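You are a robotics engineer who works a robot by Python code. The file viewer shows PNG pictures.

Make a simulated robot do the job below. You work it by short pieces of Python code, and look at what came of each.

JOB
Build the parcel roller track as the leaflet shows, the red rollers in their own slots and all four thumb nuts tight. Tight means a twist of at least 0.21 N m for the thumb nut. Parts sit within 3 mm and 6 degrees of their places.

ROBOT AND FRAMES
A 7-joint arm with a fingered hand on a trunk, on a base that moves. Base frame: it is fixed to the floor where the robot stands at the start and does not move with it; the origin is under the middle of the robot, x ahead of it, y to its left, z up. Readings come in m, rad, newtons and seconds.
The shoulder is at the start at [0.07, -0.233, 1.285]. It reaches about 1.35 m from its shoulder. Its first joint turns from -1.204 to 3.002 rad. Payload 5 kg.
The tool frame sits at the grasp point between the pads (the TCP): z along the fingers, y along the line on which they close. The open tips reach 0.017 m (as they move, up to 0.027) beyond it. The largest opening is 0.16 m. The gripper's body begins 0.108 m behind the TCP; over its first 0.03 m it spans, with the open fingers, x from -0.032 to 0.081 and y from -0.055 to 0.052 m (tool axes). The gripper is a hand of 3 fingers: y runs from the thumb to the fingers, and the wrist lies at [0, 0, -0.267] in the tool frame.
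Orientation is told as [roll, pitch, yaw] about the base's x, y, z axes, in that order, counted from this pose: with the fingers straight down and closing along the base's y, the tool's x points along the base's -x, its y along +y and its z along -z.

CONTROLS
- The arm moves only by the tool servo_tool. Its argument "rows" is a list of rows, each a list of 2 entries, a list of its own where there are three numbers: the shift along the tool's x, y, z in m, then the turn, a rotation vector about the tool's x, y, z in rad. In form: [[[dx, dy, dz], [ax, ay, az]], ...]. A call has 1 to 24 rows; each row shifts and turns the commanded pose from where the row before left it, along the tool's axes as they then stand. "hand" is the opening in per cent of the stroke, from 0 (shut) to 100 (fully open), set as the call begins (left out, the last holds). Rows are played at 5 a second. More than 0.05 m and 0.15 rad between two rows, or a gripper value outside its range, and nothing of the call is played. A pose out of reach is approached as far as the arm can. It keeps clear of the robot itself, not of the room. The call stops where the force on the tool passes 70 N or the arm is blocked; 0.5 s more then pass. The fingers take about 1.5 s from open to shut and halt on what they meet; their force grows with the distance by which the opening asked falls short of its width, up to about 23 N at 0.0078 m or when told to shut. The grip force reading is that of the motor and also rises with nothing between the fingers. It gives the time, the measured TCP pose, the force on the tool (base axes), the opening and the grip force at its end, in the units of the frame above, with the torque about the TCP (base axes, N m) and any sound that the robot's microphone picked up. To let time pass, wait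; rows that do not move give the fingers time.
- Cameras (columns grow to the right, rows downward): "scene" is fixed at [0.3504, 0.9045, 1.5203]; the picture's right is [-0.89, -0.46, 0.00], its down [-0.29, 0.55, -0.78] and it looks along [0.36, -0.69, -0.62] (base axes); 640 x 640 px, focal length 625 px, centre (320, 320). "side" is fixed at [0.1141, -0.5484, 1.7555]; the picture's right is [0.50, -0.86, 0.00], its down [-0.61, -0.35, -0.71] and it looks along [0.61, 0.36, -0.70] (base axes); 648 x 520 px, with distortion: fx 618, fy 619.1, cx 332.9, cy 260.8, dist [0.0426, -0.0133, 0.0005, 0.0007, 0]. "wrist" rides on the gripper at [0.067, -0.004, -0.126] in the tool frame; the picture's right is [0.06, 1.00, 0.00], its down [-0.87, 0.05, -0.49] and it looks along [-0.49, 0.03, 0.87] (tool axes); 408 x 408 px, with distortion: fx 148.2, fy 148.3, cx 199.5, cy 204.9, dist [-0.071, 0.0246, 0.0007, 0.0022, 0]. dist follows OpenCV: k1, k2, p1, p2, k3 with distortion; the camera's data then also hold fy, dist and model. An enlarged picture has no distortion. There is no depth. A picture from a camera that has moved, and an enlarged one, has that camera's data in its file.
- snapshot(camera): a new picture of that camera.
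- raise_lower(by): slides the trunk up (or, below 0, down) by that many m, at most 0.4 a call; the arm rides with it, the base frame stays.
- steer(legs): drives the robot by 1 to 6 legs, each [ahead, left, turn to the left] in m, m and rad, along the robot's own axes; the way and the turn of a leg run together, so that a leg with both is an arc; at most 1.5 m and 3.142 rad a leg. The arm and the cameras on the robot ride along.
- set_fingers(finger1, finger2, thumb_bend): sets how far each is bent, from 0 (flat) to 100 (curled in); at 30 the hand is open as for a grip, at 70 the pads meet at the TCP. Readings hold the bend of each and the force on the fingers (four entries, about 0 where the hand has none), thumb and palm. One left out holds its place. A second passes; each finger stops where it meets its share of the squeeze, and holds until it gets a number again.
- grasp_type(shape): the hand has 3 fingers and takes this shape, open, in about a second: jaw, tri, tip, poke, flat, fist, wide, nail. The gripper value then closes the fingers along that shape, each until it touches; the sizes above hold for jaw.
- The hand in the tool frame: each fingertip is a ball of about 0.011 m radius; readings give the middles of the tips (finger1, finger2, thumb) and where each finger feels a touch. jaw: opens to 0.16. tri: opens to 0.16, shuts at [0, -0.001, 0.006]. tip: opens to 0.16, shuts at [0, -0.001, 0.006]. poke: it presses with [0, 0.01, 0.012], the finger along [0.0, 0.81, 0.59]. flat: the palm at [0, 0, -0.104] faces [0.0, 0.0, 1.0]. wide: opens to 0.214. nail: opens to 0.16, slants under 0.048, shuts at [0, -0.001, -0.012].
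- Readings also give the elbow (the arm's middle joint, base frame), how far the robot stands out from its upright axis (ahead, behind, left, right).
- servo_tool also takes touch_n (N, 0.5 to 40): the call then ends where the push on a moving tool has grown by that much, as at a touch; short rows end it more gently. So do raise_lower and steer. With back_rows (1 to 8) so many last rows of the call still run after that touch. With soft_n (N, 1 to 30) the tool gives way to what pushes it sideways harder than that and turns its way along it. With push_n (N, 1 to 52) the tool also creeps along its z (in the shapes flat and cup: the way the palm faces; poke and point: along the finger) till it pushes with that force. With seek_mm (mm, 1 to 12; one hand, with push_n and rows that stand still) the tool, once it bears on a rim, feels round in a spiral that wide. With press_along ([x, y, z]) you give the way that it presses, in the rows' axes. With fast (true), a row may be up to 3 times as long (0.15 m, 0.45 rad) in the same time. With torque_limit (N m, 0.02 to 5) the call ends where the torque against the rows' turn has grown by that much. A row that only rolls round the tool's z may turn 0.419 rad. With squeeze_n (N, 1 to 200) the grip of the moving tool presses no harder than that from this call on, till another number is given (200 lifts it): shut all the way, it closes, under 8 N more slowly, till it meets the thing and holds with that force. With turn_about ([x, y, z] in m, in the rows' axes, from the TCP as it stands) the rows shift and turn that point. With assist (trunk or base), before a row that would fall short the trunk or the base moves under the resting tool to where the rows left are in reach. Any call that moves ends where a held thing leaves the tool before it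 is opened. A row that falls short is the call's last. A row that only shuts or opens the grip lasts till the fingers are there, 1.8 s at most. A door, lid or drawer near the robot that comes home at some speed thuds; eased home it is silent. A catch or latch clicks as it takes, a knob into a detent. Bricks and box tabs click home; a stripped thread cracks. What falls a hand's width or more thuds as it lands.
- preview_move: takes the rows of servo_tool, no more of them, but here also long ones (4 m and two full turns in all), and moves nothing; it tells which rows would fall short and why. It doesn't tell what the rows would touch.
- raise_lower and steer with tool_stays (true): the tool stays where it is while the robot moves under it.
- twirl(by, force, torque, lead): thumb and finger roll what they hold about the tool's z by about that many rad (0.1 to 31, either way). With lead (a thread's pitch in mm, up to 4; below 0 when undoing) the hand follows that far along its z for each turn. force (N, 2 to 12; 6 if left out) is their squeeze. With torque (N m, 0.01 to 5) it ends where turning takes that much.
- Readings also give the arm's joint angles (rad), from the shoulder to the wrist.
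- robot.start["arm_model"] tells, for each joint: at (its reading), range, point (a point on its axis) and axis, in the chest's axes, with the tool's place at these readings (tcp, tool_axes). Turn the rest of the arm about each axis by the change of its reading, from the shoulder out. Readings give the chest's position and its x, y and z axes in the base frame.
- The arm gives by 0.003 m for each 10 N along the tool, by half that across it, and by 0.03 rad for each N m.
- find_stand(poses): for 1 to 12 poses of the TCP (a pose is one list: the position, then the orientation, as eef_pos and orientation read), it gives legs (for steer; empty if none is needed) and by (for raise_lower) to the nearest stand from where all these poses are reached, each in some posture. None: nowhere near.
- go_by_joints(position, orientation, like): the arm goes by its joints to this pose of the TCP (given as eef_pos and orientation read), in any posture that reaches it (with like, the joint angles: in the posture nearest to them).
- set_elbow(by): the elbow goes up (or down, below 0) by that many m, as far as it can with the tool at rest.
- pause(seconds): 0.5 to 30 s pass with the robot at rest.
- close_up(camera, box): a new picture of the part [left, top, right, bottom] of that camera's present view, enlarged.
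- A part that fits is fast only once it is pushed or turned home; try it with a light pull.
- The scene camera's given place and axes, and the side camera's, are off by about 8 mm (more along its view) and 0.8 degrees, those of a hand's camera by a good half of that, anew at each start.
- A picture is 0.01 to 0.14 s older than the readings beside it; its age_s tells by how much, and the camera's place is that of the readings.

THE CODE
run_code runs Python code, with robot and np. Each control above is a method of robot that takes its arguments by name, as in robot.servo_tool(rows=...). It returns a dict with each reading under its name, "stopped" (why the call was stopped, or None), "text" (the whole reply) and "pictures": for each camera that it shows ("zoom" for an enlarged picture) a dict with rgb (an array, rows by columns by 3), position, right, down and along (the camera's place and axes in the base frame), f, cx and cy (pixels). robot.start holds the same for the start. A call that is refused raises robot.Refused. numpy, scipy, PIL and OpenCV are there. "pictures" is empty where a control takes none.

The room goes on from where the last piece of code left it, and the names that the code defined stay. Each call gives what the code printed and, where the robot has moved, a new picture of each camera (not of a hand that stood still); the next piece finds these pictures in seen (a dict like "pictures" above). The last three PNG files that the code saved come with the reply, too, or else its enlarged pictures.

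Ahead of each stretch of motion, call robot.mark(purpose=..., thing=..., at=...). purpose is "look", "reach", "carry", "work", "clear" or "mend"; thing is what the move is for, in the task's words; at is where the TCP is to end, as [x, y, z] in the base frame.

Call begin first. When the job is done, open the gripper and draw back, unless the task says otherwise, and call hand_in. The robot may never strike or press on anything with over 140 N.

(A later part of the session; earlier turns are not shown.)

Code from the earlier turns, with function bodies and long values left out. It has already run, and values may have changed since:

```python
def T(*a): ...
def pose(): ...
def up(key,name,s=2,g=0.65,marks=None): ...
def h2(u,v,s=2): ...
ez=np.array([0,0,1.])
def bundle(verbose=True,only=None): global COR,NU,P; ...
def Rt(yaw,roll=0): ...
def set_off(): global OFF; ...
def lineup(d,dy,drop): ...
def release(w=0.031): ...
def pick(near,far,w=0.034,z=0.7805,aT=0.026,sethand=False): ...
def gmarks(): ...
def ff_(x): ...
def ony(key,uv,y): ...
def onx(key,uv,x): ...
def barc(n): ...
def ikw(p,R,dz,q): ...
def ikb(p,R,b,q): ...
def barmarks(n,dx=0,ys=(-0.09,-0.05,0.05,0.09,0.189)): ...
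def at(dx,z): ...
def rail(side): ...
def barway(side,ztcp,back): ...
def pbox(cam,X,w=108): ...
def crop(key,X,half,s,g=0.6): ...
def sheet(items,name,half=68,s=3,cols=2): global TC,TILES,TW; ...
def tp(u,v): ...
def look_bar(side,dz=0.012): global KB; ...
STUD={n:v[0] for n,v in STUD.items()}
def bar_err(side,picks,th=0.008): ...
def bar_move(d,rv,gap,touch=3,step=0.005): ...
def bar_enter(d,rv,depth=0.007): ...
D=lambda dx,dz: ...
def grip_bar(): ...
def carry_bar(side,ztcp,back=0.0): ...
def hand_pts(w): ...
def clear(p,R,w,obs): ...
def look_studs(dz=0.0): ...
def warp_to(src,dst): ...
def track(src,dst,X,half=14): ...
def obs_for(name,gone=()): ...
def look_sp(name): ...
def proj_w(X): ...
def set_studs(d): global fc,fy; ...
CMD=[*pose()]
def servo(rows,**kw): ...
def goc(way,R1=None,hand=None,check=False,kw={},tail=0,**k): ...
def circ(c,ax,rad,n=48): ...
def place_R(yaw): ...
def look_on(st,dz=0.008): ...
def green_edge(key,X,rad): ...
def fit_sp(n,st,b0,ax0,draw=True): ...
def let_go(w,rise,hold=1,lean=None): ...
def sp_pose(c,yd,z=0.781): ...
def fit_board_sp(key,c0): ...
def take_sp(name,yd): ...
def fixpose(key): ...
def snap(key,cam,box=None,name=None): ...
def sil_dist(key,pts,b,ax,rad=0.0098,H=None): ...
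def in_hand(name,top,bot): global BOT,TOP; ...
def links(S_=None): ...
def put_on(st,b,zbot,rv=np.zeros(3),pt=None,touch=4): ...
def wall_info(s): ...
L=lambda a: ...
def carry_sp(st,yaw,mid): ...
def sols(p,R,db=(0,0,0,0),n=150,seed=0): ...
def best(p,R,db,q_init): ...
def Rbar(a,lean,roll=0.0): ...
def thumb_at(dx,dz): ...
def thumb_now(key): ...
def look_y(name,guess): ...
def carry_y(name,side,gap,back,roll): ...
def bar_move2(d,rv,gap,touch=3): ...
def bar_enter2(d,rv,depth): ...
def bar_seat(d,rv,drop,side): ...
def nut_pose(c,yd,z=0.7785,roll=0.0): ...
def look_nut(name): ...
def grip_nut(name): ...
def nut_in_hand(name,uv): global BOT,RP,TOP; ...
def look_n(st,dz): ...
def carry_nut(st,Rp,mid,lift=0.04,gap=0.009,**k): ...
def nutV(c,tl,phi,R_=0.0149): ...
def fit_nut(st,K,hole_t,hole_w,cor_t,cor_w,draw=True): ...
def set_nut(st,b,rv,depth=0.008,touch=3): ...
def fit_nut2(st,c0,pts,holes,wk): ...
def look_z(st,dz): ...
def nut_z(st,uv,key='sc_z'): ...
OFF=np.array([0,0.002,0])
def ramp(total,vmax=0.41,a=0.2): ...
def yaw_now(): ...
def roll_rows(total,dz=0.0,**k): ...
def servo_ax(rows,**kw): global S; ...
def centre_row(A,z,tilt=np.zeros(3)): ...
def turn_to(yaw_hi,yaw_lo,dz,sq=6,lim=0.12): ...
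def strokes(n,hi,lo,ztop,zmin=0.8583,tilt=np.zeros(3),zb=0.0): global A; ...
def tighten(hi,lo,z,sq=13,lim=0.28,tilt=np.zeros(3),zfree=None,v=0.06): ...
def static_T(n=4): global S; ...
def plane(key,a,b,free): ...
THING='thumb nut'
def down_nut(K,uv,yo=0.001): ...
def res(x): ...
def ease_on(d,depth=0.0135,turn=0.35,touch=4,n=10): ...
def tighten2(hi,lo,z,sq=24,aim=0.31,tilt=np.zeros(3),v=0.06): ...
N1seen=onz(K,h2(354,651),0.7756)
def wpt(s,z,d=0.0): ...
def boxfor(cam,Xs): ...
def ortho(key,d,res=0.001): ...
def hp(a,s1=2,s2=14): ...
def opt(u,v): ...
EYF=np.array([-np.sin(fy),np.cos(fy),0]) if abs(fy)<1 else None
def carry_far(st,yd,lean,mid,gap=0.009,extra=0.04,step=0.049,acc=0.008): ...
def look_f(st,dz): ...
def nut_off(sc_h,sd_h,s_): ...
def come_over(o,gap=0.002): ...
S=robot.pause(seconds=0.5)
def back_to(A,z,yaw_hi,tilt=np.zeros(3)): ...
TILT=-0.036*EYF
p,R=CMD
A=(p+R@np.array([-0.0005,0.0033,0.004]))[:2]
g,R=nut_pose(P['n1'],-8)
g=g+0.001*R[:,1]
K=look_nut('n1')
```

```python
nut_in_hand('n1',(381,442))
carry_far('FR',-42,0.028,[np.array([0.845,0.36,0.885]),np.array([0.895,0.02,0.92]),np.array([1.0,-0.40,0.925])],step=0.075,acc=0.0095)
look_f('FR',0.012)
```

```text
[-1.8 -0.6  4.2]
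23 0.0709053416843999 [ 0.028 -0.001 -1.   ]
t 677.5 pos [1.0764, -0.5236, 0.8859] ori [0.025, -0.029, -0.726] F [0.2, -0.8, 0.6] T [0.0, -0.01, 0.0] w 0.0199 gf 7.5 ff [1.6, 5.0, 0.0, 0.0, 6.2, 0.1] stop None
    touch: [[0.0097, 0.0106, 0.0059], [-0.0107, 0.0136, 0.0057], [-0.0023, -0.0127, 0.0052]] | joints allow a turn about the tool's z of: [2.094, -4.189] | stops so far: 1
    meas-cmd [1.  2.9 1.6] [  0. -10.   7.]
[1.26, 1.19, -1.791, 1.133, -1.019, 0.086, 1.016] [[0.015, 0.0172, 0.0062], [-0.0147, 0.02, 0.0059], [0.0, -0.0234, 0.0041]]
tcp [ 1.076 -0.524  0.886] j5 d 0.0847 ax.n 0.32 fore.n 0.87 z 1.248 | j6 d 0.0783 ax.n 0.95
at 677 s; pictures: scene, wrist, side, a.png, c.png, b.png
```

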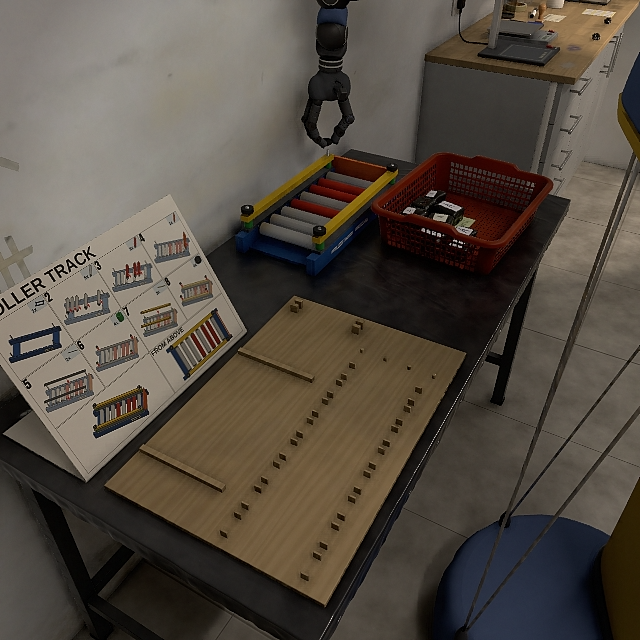

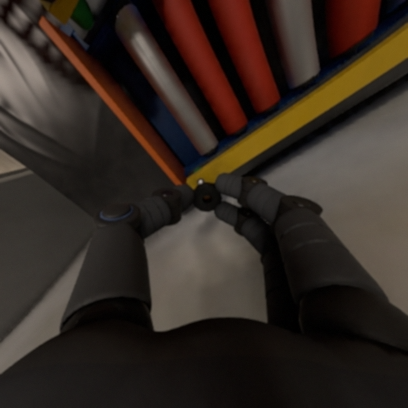

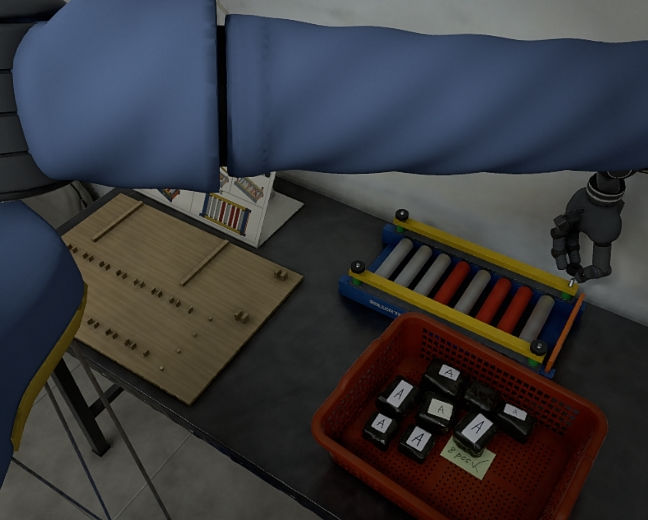

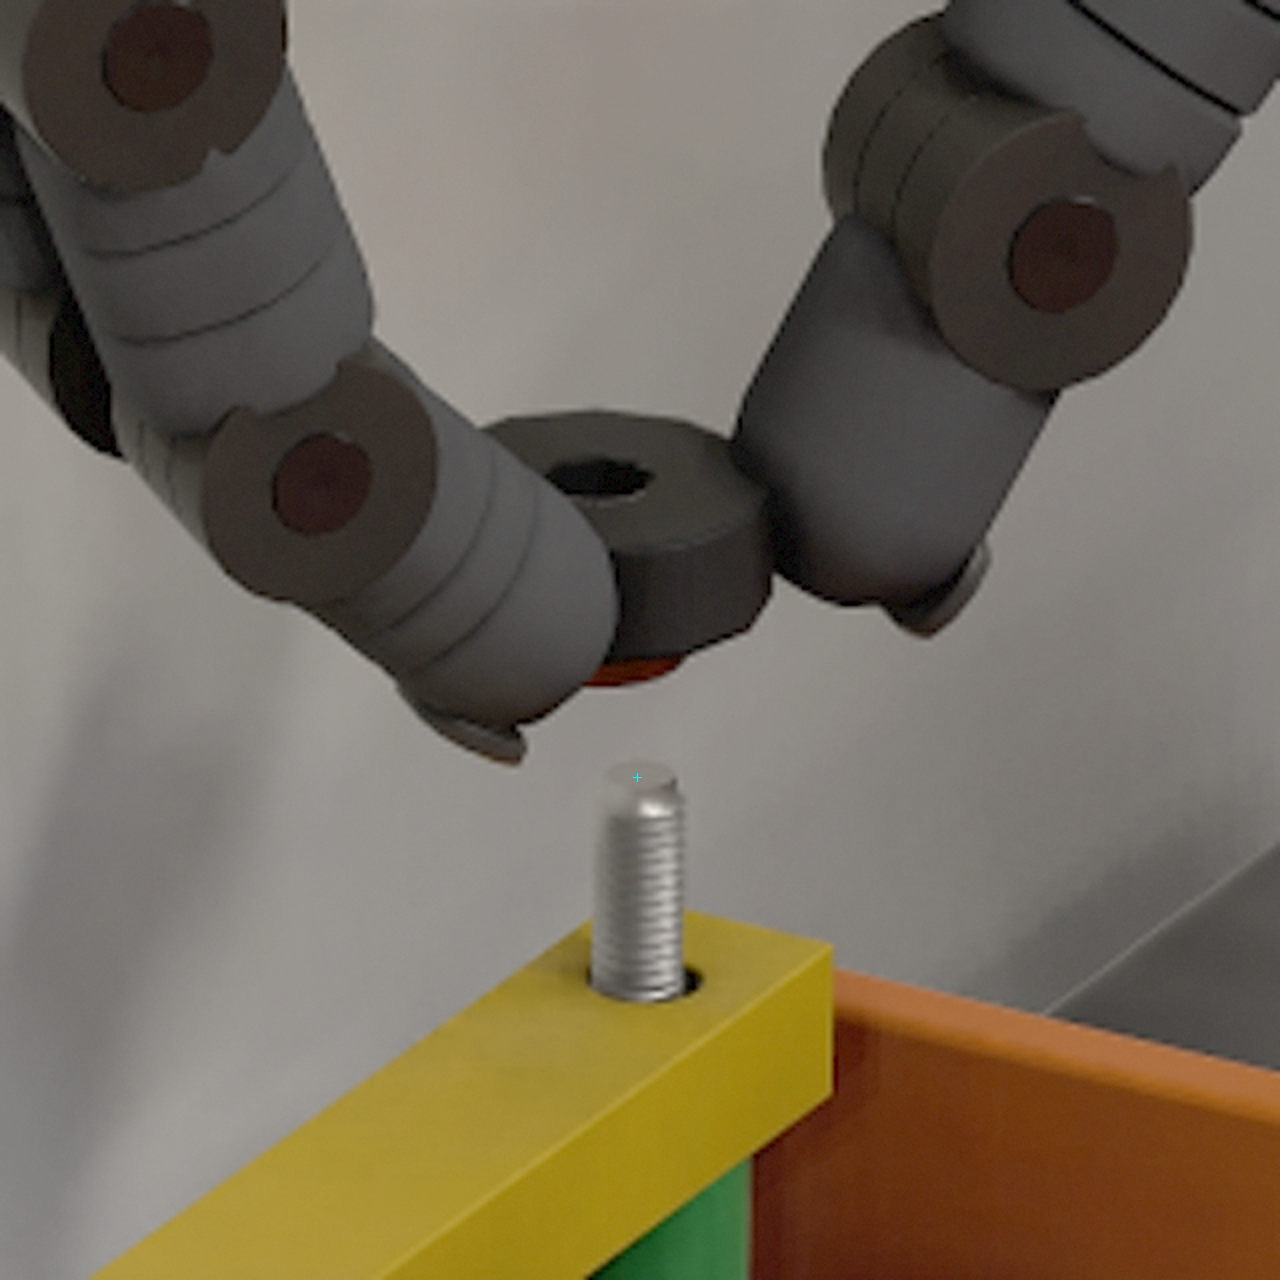

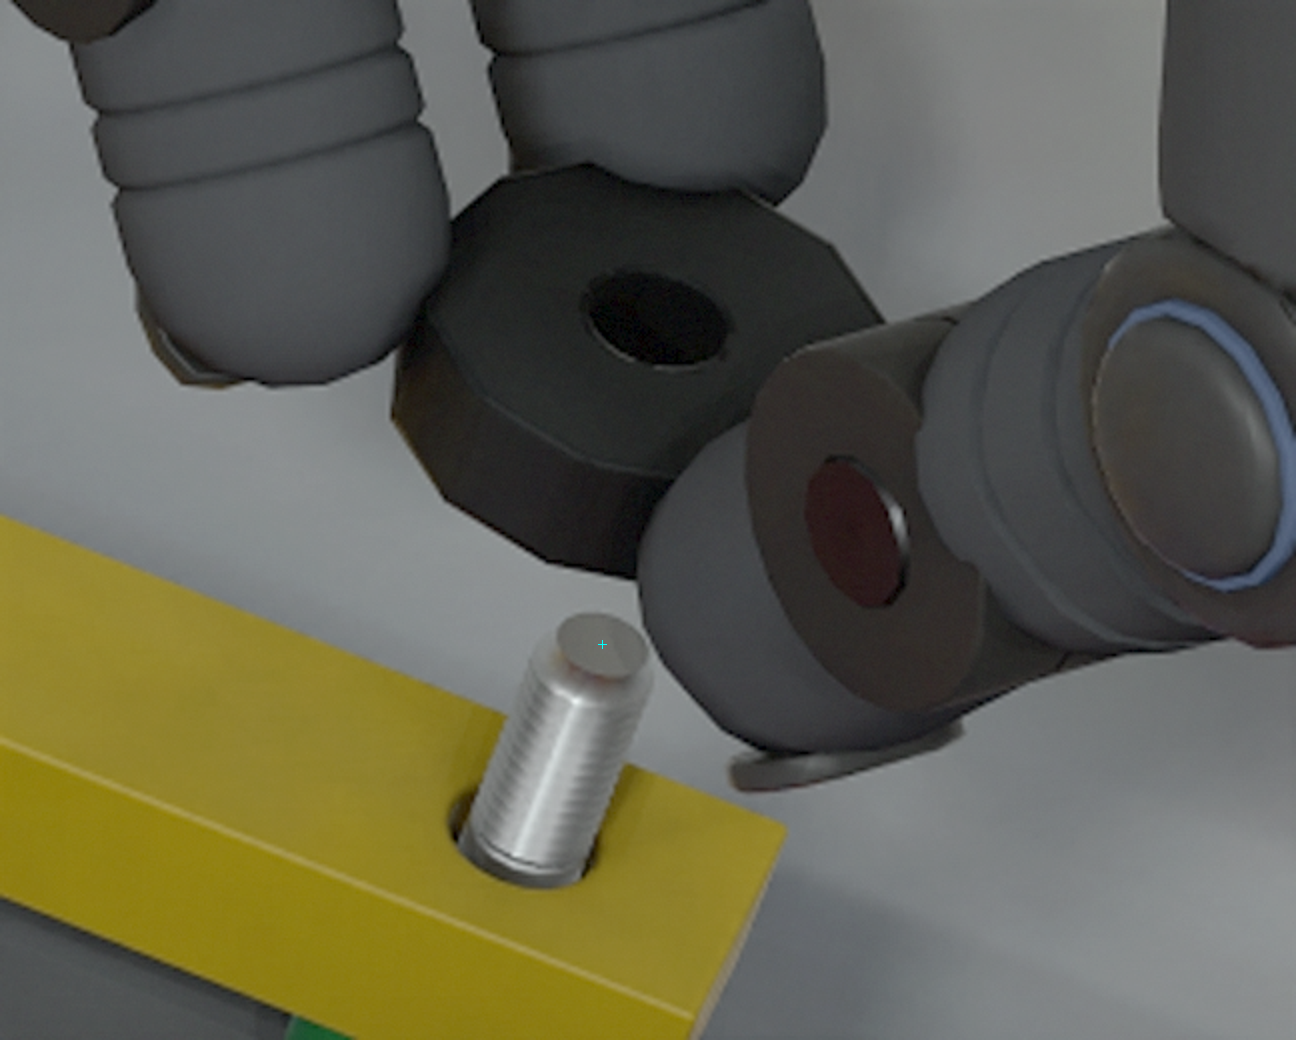

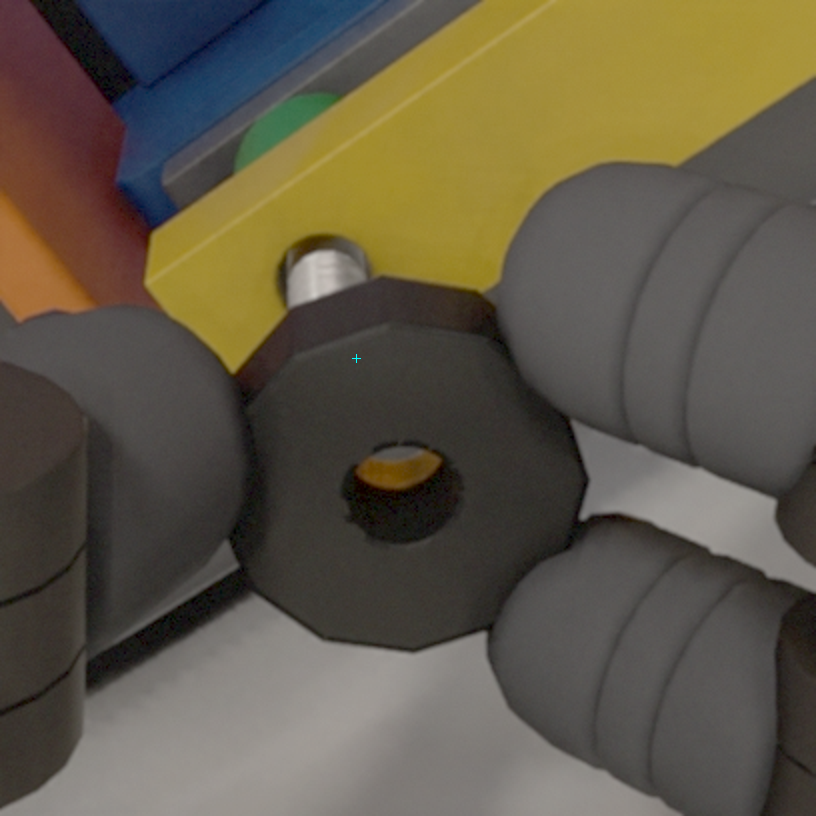

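```python
s_,e2=T(('sc_z',h2(641,776)),('sd_z',h2(602,645))); print(np.round((s_-STUD['FR'])*1000,2),e2)
o=nut_off((600,480),(657,318),s_)
o2=o.copy(); o2[:2]*=0.8
come_over(o2,gap=0.0025); print(wall_info(S))
look_f('FR',0.008)
```

```text
[-0.3  -0.05  0.14] [0. 0.]
top [ 2.12  4.23 27.2 ] bottom [ 2.71  4.22 11.82] [0.1 0.1]
t 678.8 pos [1.0756, -0.5269, 0.874] ori [0.024, -0.026, -0.726] F [-0.1, 0.3, -1.4] T [0.01, 0.0, 0.03] w 0.0199 gf 7.4 ff [1.5, 4.9, 0.0, 0.0, 6.2, 0.0] stop None
    touch: [[0.0096, 0.0098, 0.0063], [-0.0114, 0.0132, 0.0054], [-0.0023, -0.0132, 0.005]] | joints allow a turn about the tool's z of: [2.094, -4.189] | stops so far: 1
    meas-cmd [ 2.4  3.  -1. ] [ 2. -7.  7.]
left by pose [ 1.4  0.1 -2.6]
tcp [ 1.076 -0.527  0.874] j5 d 0.0853 ax.n 0.31 fore.n 0.86 z 1.238 | j6 d 0.0787 ax.n 0.95
at 679 s; pictures: scene, wrist, side, a.png, c.png, b.png
```

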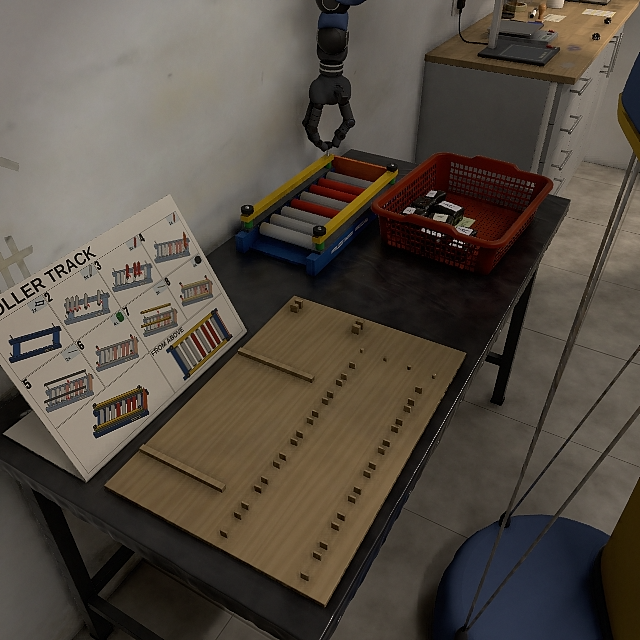

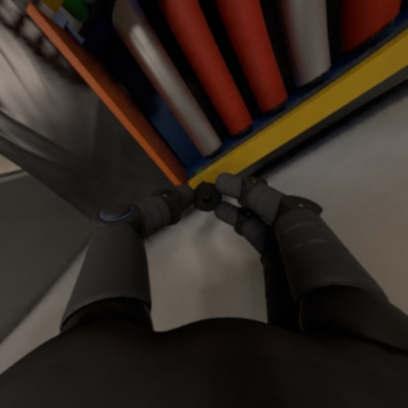

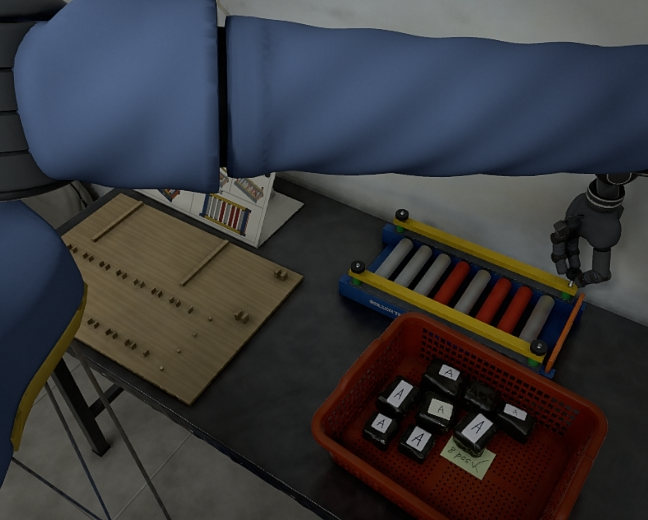

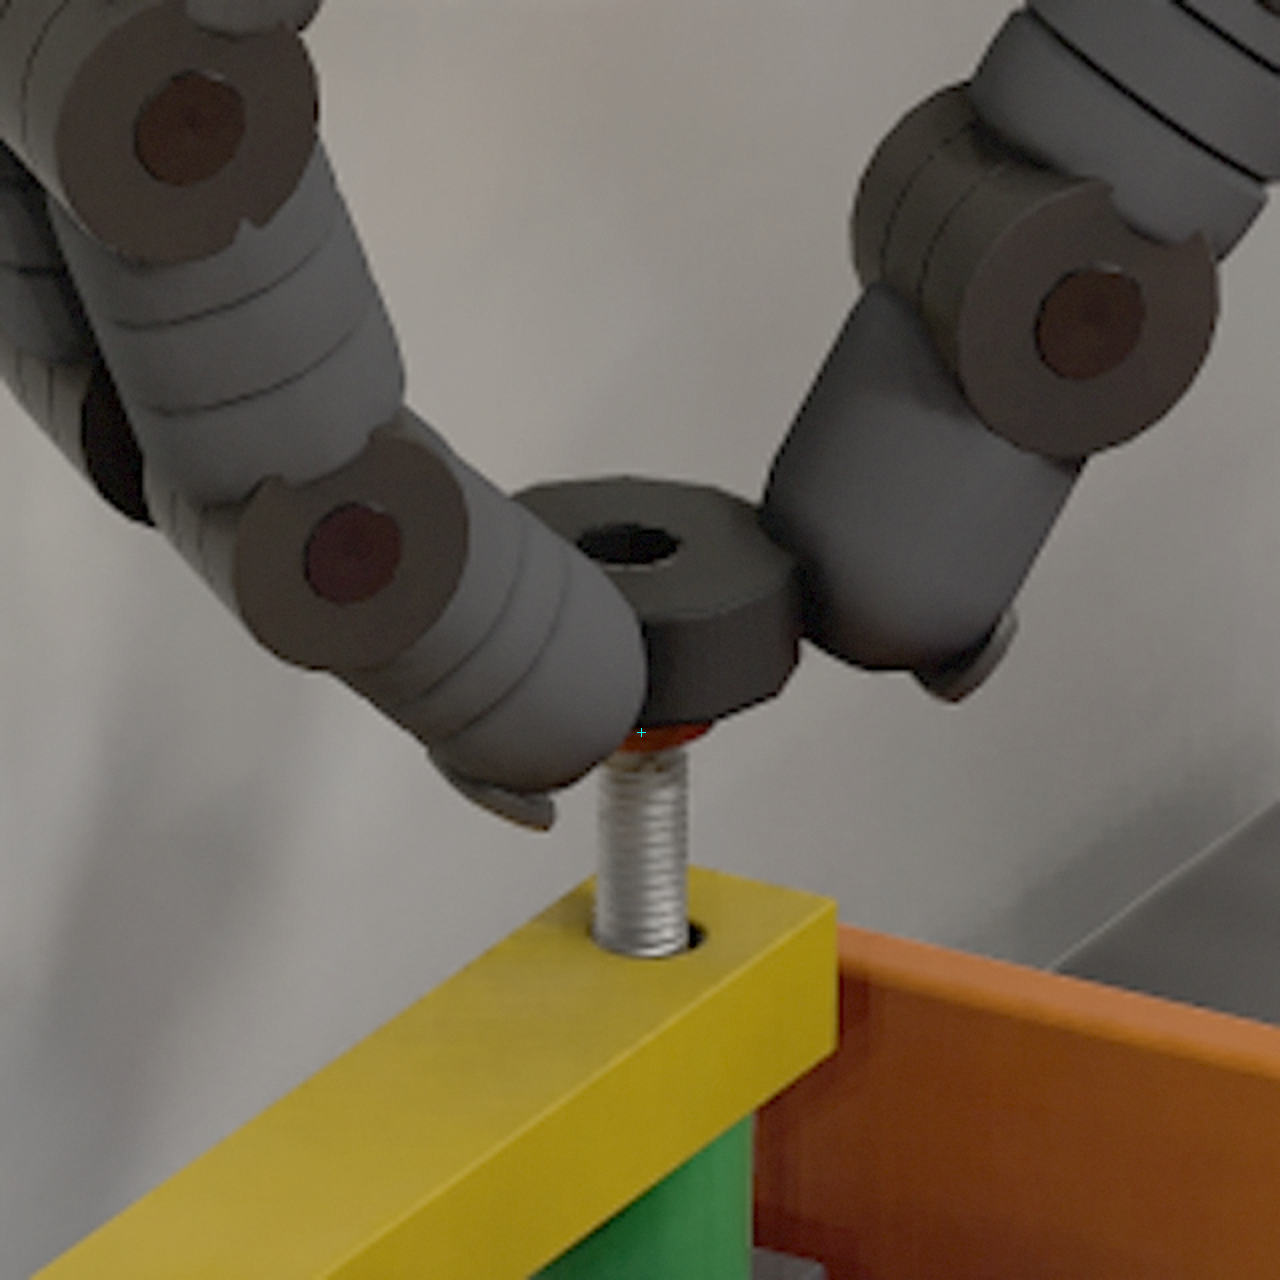

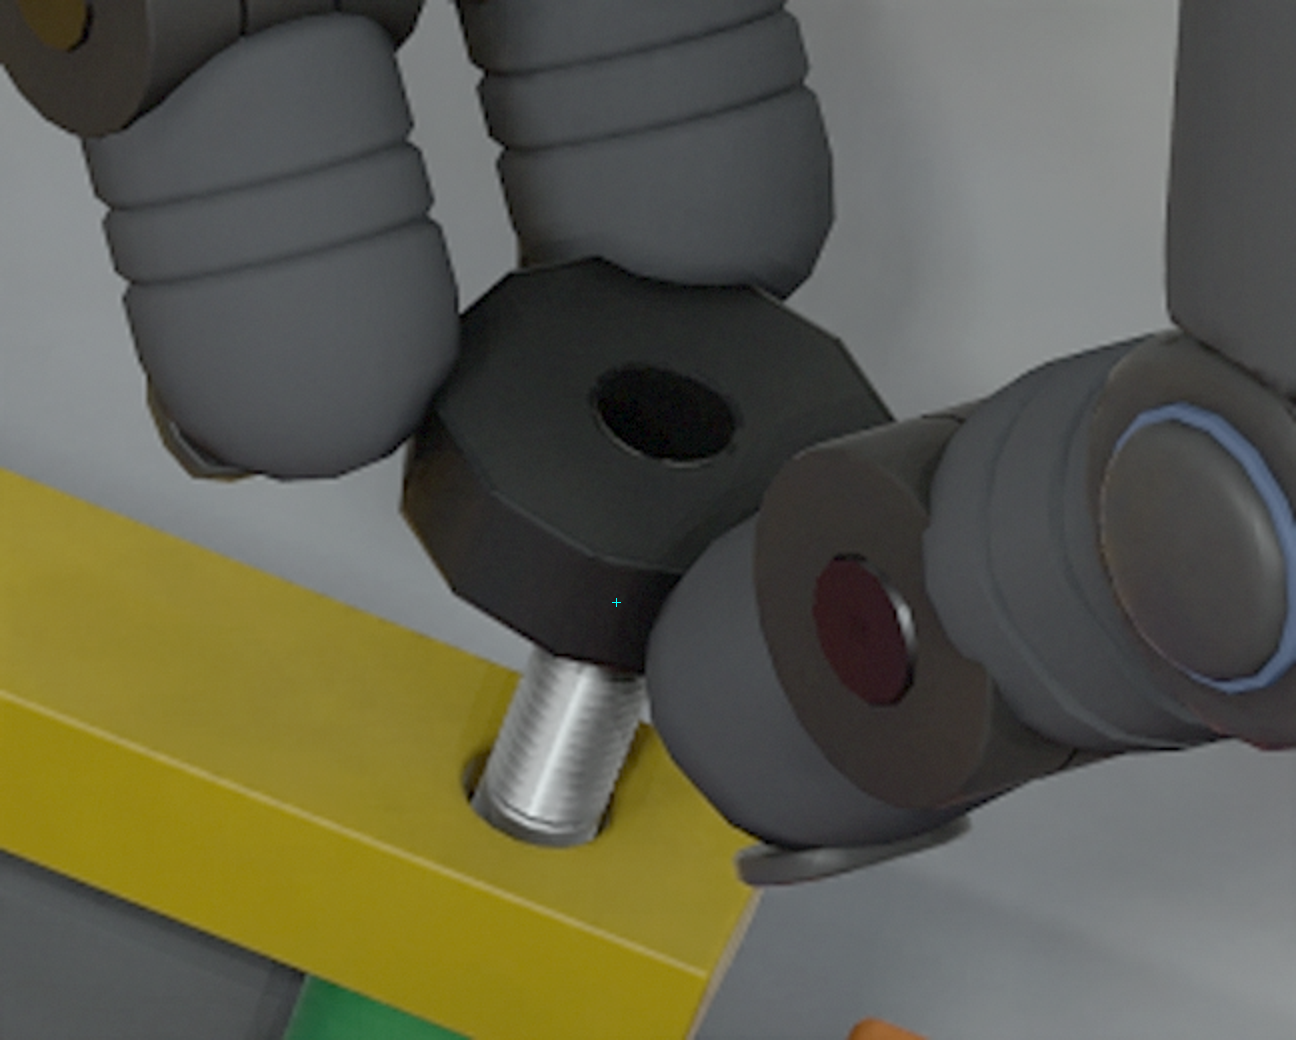

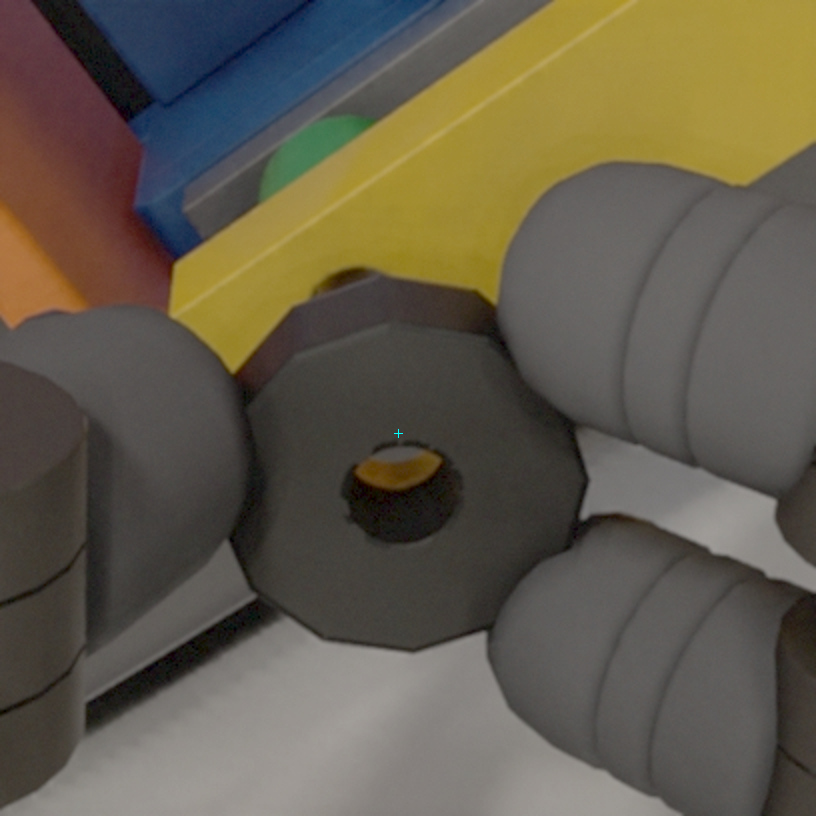

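```python
o=nut_off((629,546),(666,413),s_)
assert np.linalg.norm(o[:2])<0.004 and o[2]>0.0005
r=ease_on(-o[:2],depth=o[2]+0.0135,turn=0.3,touch=3.5,n=12); print(wall_info(S))
look_f('FR',0.004)
```

```text
top [ 0.95  1.47 16.74] bottom [1.49 1.48 1.34] [0.1 0.1]
t 681.7 pos [1.0743, -0.5286, 0.861] ori [0.031, -0.013, -1.028] F [1.3, 0.9, -1.5] Tz 0.0 w 0.0194 ff [1.9, 5.8] 5.3 stop None []
tcp [ 1.074 -0.529  0.861] j5 d 0.0861 ax.n 0.30 fore.n 0.86 z 1.223 | j6 d 0.0798 ax.n 0.95
at 682 s; pictures: scene, wrist, side, a.png, c.png, b.png
```

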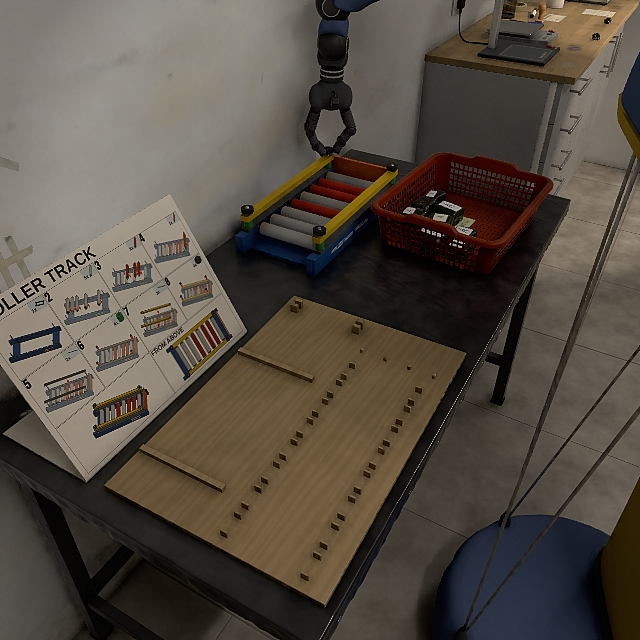

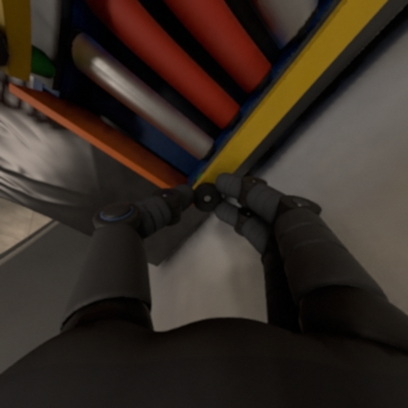

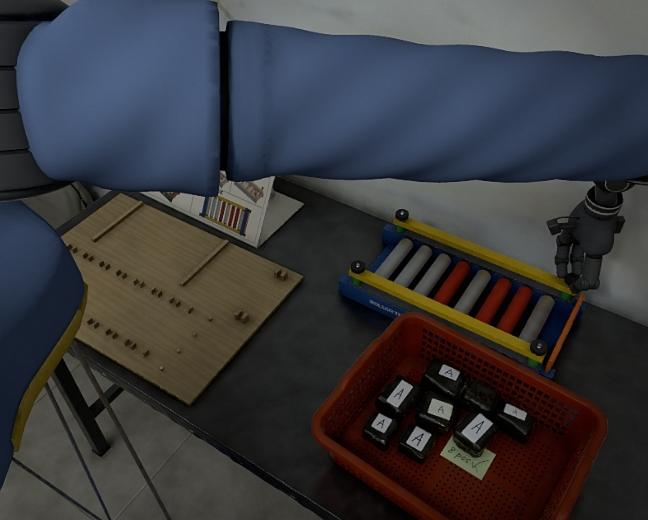

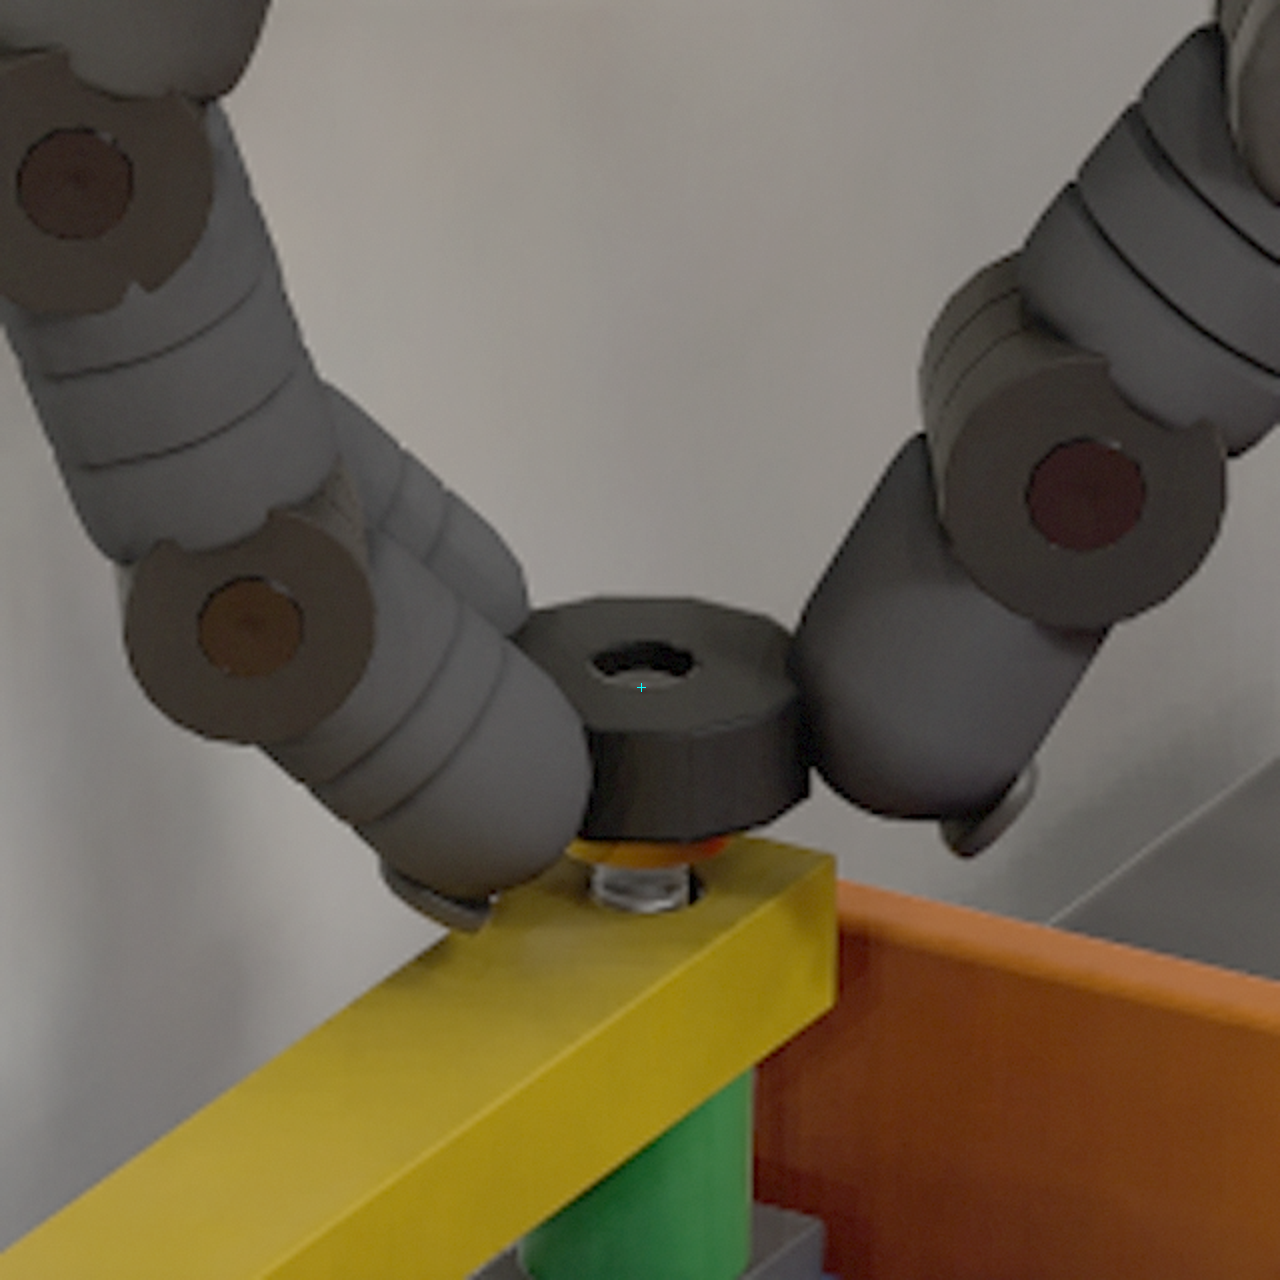

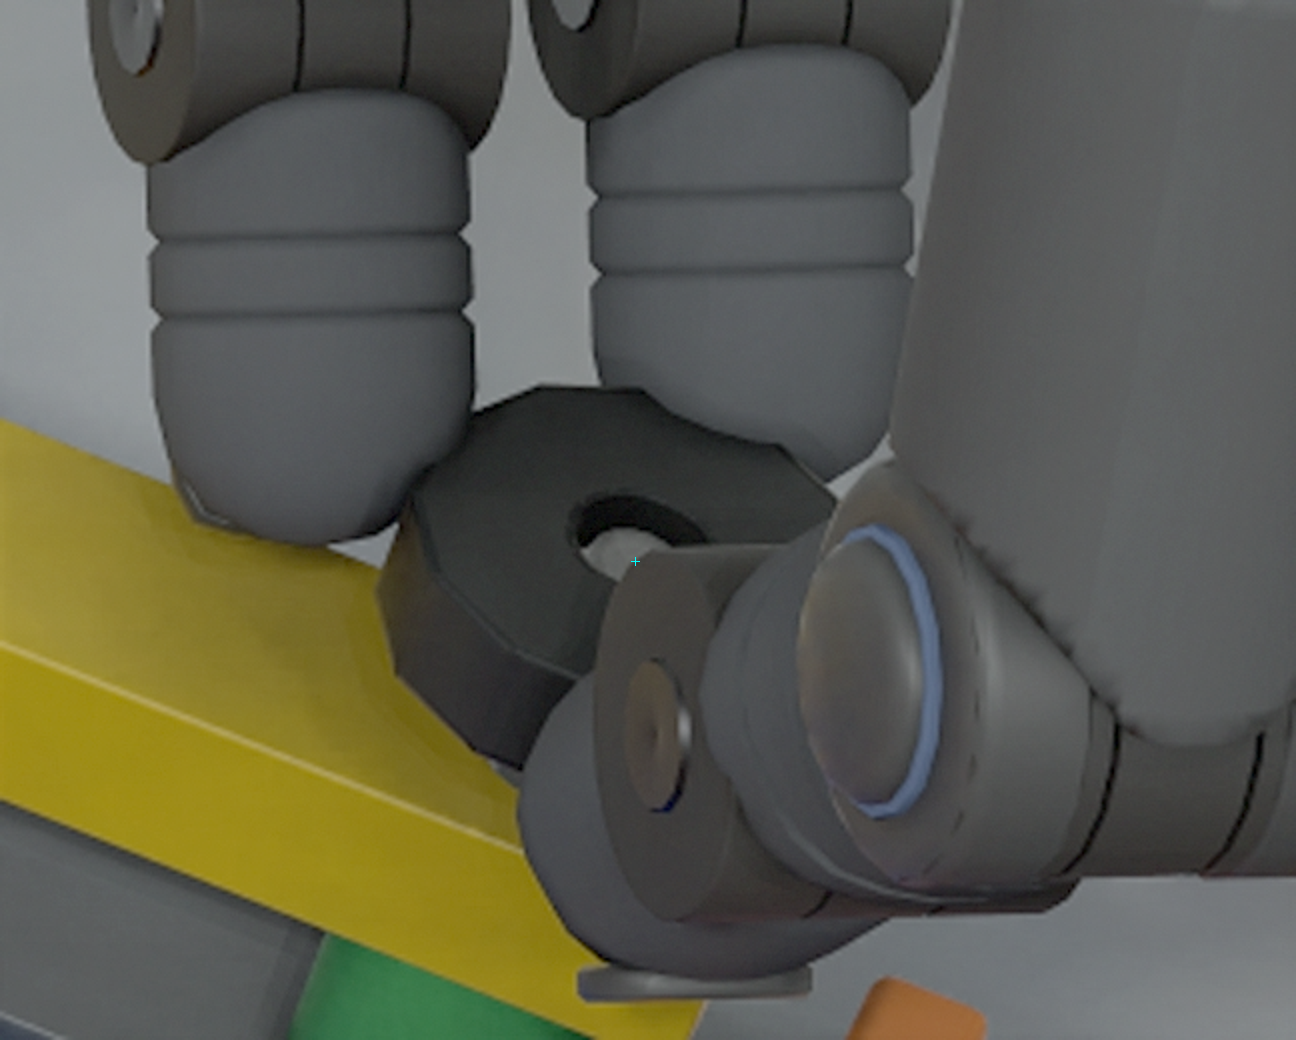

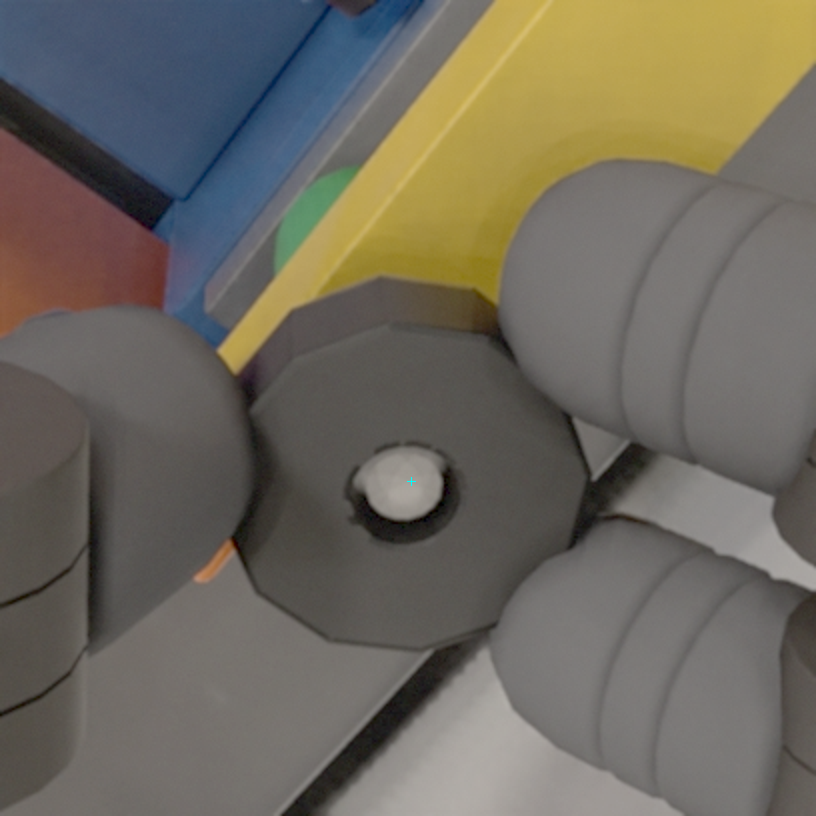

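```python
TILT=-0.024*EYF
HI,LO=np.radians(52),np.radians(-134)
OFF0=OFF.copy(); OFF=np.array([-0.0016,0.0008,0.0])
A=(CMD[0]+CMD[1]@OFF)[:2]; print(A,CMD[0],np.round((np.array(S['eef_pos'])-CMD[0])*1000,1))
robot.mark(purpose='work',thing=THING,at=[float(STUD['FR'][0]),float(STUD['FR'][1]),0.857])
r=servo_ax([centre_row(A,CMD[0][2],TILT)]+roll_rows(yaw_now()-LO,0.0003),torque_limit=0.12); print(wall_info(S))
OFF=OFF0
if not r['stopped']:
    r,ztop=strokes(2,HI,LO,0.8575,tilt=TILT,zb=-0.0003); print(A,ztop,wall_info(S))
look_z('FR',0.0)
```

```text
[ 1.0728 -0.5319] [ 1.0713 -0.5309  0.8601] [3.  2.3 0.9]
t 683.3 pos [1.0762, -0.5264, 0.862] ori [0.019, 0.016, -2.337] F [3.8, -1.2, 0.8] Tz 0.04 w 0.0193 ff [3.4, 4.7] 3.8 stop None []
tcp [ 1.076 -0.526  0.862] j5 d 0.0781 ax.n 0.24 fore.n 0.89 z 1.223 | j6 d 0.0750 ax.n 0.97
t 685.9 pos [1.0767, -0.5285, 0.859] ori [-0.022, -0.018, 0.913] F [-0.2, 0.1, -0.8] Tz 0.01 w 0.0282 ff [0.1, 0.0] 0.0 stop None []
t 688.8 pos [1.076, -0.5271, 0.8585] ori [0.019, 0.018, -2.338] F [2.4, 0.6, -0.3] Tz 0.01 w 0.0177 ff [3.9, 3.1] 4.2 stop None []
t 691.9 pos [1.0774, -0.5303, 0.8597] ori [-0.023, -0.018, 0.914] F [-0.5, -0.2, 0.4] Tz 0.02 w 0.0276 ff [0.0, 0.0] 0.0 stop None []
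t 695.0 pos [1.0743, -0.5268, 0.859] ori [0.015, 0.015, -2.33] F [1.2, 1.4, 0.3] Tz 0.03 w 0.0195 ff [3.0, 2.5] 4.1 stop None []
[ 1.0739 -0.532 ] 0.8562083333333333 tcp [ 1.074 -0.527  0.859] j5 d 0.0792 ax.n 0.23 fore.n 0.89 z 1.223 | j6 d 0.0764 ax.n 0.97
at 695 s; pictures: scene, wrist, side, a.png, b.png
```

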